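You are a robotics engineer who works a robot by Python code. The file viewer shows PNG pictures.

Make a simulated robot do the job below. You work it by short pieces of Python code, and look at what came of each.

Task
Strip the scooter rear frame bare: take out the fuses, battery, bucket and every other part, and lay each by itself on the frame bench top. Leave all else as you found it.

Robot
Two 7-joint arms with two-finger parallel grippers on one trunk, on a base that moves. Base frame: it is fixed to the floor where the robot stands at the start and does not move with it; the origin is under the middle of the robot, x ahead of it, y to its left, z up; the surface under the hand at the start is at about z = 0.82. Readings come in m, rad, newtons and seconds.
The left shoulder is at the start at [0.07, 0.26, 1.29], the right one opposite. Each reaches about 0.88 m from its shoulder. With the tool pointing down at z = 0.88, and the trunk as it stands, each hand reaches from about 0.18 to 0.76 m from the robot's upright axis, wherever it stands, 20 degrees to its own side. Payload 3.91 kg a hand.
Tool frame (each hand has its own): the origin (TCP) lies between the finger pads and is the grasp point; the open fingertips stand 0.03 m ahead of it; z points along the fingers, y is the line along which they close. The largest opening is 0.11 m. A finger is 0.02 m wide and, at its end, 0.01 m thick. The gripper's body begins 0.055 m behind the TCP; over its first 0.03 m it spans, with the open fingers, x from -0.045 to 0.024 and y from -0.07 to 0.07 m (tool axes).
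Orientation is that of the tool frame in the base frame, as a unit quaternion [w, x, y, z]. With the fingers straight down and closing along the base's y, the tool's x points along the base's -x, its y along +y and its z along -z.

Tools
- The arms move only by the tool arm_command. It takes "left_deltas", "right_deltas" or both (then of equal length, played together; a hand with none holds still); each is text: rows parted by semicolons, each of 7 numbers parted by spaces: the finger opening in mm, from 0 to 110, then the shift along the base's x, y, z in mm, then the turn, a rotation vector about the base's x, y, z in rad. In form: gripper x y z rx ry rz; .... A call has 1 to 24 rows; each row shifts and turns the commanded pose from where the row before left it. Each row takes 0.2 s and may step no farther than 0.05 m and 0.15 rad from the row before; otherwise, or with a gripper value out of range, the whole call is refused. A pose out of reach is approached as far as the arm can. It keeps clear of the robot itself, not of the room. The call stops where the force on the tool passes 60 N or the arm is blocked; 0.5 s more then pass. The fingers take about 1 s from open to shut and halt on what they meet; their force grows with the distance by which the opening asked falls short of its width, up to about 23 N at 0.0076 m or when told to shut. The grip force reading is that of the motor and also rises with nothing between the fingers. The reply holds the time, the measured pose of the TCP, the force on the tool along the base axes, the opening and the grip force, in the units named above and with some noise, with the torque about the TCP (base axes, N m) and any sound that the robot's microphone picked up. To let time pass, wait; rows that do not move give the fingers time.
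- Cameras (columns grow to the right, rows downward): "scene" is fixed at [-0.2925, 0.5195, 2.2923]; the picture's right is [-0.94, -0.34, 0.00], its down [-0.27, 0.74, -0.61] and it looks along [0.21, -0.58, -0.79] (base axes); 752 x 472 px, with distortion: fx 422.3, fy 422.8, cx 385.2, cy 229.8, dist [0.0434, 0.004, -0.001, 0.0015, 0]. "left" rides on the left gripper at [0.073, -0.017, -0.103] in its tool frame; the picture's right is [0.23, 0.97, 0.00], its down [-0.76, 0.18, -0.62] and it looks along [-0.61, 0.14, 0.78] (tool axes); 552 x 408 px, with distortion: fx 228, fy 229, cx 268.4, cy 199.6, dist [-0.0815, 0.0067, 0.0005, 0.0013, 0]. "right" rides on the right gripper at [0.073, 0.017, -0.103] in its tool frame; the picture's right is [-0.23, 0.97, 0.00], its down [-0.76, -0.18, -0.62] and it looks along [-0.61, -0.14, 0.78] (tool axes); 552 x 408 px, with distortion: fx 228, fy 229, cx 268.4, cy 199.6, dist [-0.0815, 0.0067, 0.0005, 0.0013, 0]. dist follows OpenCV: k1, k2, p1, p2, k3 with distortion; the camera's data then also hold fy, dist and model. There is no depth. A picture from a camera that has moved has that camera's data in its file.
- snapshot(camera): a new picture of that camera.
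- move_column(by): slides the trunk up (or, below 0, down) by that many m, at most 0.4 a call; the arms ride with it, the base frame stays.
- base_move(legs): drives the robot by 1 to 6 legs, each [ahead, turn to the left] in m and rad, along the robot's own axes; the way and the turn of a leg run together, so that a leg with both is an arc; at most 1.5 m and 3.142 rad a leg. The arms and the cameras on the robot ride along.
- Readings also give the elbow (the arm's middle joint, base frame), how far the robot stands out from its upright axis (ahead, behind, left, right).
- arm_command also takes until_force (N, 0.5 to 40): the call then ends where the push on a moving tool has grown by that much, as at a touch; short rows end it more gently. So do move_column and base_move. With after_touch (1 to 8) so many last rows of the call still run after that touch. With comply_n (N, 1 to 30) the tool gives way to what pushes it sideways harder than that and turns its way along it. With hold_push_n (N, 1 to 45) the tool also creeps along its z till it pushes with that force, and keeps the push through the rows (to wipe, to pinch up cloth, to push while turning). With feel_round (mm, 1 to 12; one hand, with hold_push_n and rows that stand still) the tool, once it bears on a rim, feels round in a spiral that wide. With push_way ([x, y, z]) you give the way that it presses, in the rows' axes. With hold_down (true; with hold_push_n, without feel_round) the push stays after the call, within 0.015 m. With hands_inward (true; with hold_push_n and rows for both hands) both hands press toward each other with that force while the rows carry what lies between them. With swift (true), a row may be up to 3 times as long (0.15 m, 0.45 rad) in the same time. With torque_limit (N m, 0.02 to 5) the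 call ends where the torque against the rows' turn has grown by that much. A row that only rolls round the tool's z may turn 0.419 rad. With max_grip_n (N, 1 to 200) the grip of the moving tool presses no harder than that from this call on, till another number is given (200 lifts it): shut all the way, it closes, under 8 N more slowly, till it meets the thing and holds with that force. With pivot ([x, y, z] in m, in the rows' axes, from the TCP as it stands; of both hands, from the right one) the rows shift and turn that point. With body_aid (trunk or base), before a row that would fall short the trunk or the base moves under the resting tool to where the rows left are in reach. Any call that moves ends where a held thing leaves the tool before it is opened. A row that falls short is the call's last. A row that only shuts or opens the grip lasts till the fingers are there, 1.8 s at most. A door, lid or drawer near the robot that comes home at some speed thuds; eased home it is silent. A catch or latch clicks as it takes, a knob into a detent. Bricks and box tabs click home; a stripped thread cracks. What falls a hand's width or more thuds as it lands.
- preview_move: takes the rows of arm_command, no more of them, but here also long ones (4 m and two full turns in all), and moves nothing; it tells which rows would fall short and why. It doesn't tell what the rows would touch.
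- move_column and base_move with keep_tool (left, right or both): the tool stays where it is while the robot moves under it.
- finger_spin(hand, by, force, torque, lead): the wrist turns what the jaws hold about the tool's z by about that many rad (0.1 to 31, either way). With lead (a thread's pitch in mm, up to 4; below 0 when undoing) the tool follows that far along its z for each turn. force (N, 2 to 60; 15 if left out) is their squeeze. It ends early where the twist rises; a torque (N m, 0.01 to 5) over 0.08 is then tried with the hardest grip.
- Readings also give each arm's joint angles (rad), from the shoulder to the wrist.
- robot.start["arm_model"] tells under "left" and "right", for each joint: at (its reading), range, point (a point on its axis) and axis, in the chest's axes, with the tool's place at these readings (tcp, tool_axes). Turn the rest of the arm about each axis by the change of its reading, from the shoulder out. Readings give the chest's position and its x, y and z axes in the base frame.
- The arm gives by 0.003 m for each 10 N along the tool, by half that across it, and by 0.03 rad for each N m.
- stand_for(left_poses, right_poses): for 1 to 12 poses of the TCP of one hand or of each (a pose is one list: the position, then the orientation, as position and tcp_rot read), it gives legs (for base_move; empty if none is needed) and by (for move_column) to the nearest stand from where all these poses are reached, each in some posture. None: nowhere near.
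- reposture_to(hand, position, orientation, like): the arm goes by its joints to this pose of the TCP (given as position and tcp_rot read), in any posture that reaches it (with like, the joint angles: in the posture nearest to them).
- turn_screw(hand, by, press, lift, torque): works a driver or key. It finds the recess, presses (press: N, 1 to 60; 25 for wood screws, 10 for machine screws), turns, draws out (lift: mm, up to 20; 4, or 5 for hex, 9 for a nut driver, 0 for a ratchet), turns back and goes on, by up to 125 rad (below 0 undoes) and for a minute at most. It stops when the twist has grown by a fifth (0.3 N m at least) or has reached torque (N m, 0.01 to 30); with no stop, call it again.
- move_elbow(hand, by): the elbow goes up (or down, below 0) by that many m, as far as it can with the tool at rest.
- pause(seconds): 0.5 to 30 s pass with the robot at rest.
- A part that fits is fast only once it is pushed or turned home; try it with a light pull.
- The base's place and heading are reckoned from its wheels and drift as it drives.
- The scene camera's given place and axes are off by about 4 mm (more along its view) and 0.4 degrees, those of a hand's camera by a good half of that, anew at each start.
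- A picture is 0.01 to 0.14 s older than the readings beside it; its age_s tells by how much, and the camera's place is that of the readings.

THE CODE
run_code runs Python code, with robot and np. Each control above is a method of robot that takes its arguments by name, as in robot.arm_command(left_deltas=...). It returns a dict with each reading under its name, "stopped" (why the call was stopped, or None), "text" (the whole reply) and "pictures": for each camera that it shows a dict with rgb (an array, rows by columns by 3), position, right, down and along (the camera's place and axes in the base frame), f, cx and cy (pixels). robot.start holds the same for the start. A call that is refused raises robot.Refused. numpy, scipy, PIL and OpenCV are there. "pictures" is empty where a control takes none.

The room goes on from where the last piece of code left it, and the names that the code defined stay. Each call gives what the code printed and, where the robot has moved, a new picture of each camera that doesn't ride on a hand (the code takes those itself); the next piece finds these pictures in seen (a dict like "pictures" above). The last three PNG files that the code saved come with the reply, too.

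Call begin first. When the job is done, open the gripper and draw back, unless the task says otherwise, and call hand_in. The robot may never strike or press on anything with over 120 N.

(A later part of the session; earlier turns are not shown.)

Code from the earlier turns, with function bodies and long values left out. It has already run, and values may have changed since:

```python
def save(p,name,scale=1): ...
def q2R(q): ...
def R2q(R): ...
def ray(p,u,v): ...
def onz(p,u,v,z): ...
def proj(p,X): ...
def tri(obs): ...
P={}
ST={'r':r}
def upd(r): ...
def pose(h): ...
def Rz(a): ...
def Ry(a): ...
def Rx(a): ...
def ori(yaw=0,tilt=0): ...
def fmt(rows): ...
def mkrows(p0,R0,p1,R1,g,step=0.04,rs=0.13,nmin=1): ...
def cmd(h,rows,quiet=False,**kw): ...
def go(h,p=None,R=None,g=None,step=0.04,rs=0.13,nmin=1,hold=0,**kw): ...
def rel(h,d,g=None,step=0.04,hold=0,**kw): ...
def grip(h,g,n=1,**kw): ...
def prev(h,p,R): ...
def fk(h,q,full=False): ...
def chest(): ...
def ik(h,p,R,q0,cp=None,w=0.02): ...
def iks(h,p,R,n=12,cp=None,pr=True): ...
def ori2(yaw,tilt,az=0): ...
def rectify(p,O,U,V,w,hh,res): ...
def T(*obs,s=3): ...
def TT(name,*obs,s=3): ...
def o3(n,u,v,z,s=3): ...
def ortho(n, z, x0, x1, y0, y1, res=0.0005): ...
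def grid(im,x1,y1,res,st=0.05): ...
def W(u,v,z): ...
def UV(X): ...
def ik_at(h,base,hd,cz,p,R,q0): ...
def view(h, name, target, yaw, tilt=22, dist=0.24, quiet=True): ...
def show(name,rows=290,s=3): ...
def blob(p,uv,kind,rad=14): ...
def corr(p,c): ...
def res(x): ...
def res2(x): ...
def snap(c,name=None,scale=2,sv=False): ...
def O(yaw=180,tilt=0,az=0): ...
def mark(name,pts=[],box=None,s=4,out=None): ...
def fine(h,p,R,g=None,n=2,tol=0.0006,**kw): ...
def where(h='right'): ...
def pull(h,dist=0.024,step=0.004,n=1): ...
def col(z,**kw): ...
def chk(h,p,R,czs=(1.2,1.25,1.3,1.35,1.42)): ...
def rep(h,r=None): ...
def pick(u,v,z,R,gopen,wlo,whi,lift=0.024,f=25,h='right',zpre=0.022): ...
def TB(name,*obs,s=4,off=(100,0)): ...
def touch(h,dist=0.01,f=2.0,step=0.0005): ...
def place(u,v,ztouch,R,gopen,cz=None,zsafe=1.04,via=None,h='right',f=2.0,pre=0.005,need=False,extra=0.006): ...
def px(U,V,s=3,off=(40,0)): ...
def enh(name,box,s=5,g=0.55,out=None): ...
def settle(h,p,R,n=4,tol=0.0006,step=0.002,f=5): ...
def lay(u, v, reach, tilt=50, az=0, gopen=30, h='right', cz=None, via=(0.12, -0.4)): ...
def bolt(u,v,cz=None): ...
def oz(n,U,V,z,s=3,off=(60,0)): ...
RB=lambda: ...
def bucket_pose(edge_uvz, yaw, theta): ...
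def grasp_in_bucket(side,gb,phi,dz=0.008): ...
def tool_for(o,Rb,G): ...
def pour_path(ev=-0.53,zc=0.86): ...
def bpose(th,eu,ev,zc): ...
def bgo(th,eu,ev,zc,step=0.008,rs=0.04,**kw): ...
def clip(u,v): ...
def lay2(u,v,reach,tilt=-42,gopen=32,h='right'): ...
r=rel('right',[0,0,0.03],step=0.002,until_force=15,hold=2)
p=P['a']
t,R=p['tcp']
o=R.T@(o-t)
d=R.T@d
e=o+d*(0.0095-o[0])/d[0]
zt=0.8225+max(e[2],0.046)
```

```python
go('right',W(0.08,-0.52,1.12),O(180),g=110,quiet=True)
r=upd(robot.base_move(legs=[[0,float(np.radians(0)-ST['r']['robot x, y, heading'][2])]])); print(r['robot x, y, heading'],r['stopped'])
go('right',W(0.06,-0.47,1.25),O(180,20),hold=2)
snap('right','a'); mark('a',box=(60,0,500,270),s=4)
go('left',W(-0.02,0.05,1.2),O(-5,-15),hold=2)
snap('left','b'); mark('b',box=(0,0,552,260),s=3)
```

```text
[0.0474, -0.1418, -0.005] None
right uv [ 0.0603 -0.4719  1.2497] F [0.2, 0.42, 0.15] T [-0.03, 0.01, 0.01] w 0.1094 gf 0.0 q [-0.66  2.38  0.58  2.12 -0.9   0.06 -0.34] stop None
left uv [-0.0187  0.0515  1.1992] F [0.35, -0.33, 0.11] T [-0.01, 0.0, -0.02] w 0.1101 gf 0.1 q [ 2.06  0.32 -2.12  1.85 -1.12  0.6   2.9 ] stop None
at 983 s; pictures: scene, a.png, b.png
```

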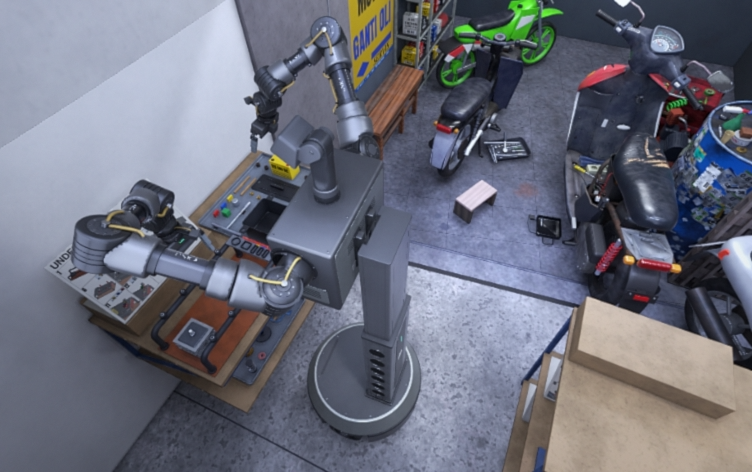

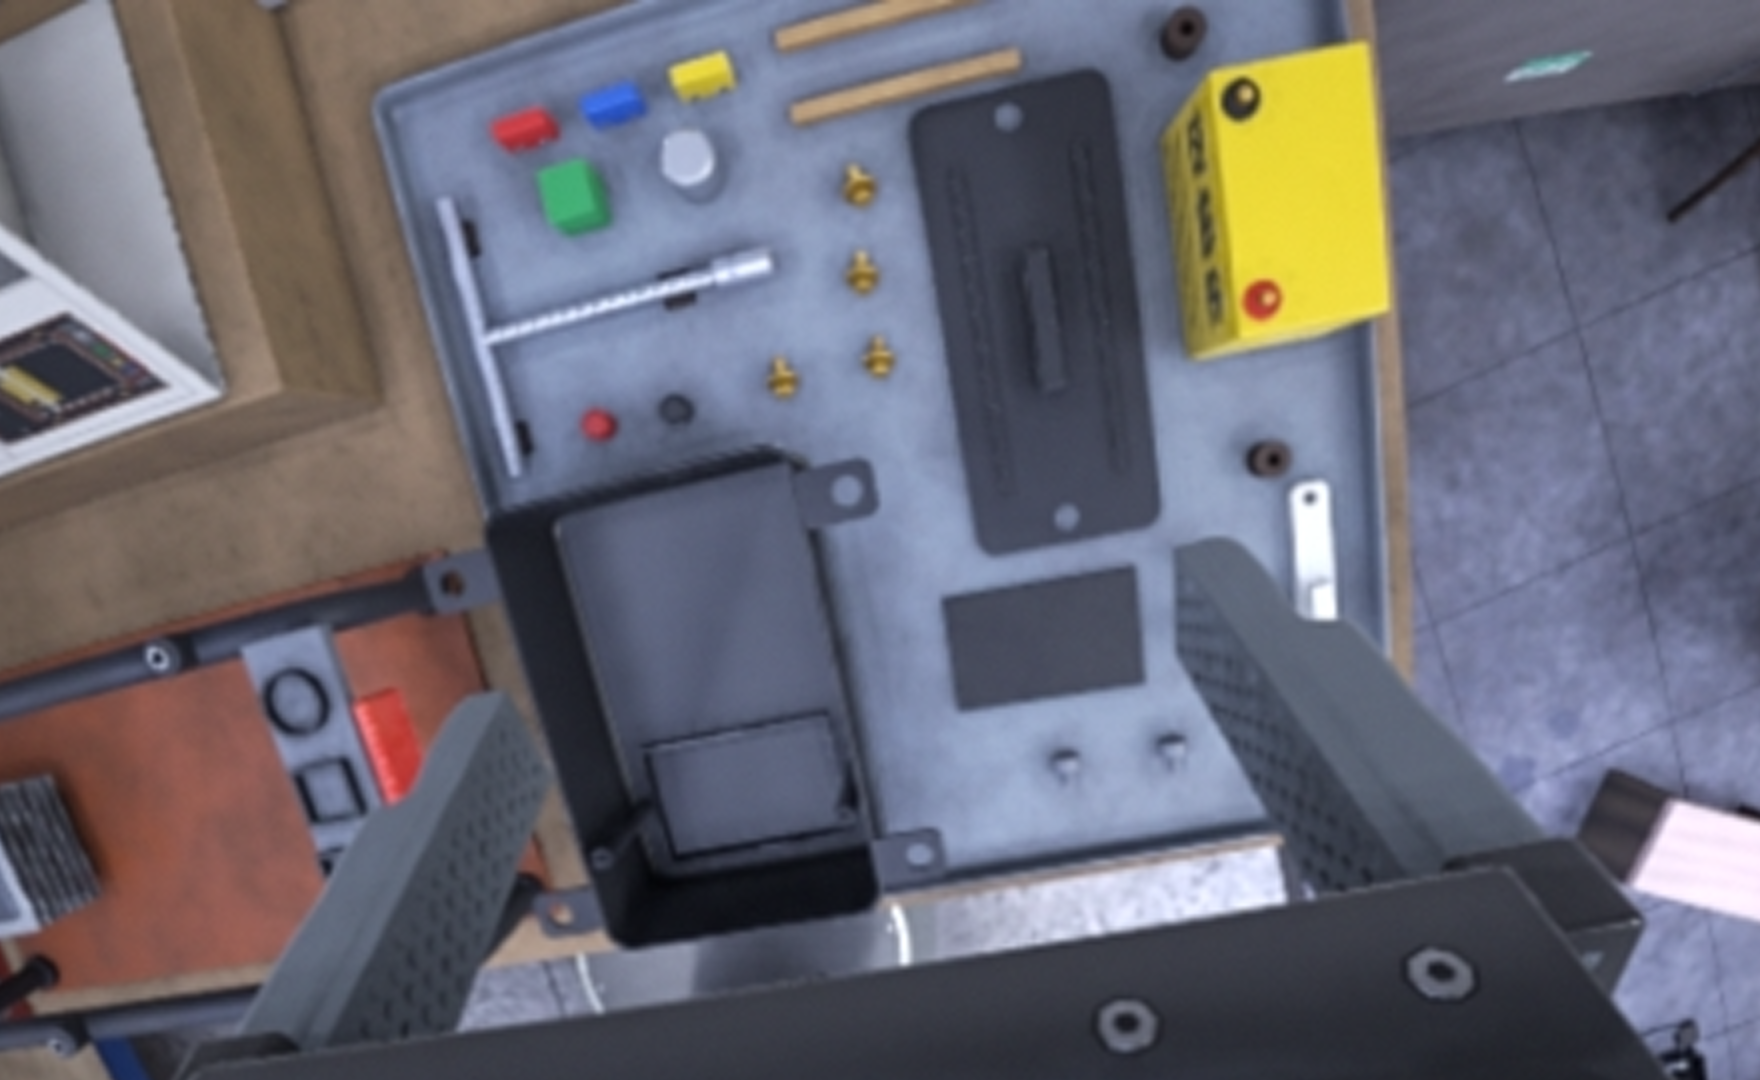

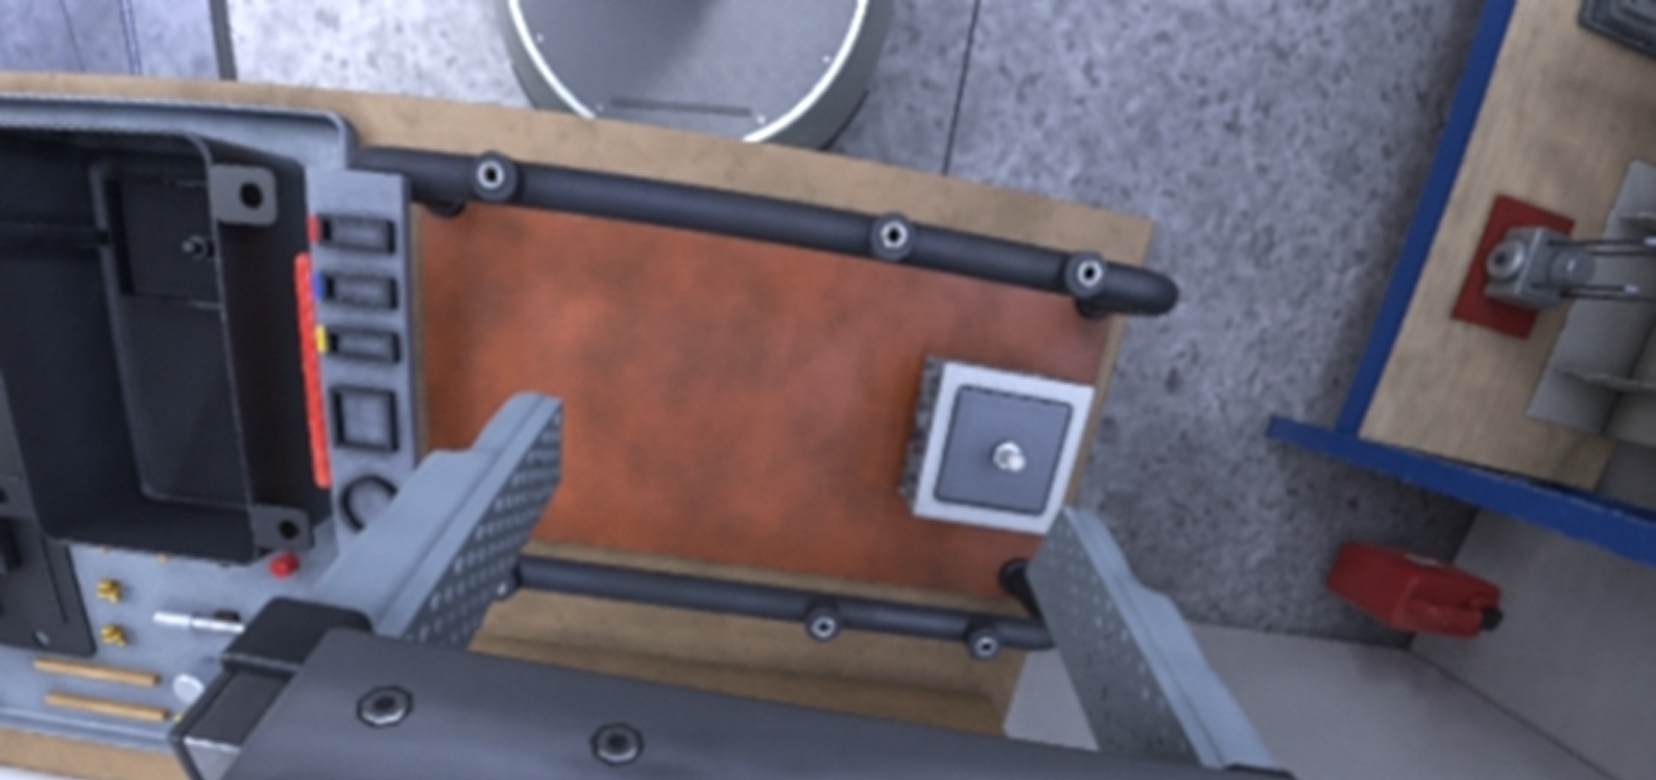

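Request:
hand_in()

```text
Handed in.
```

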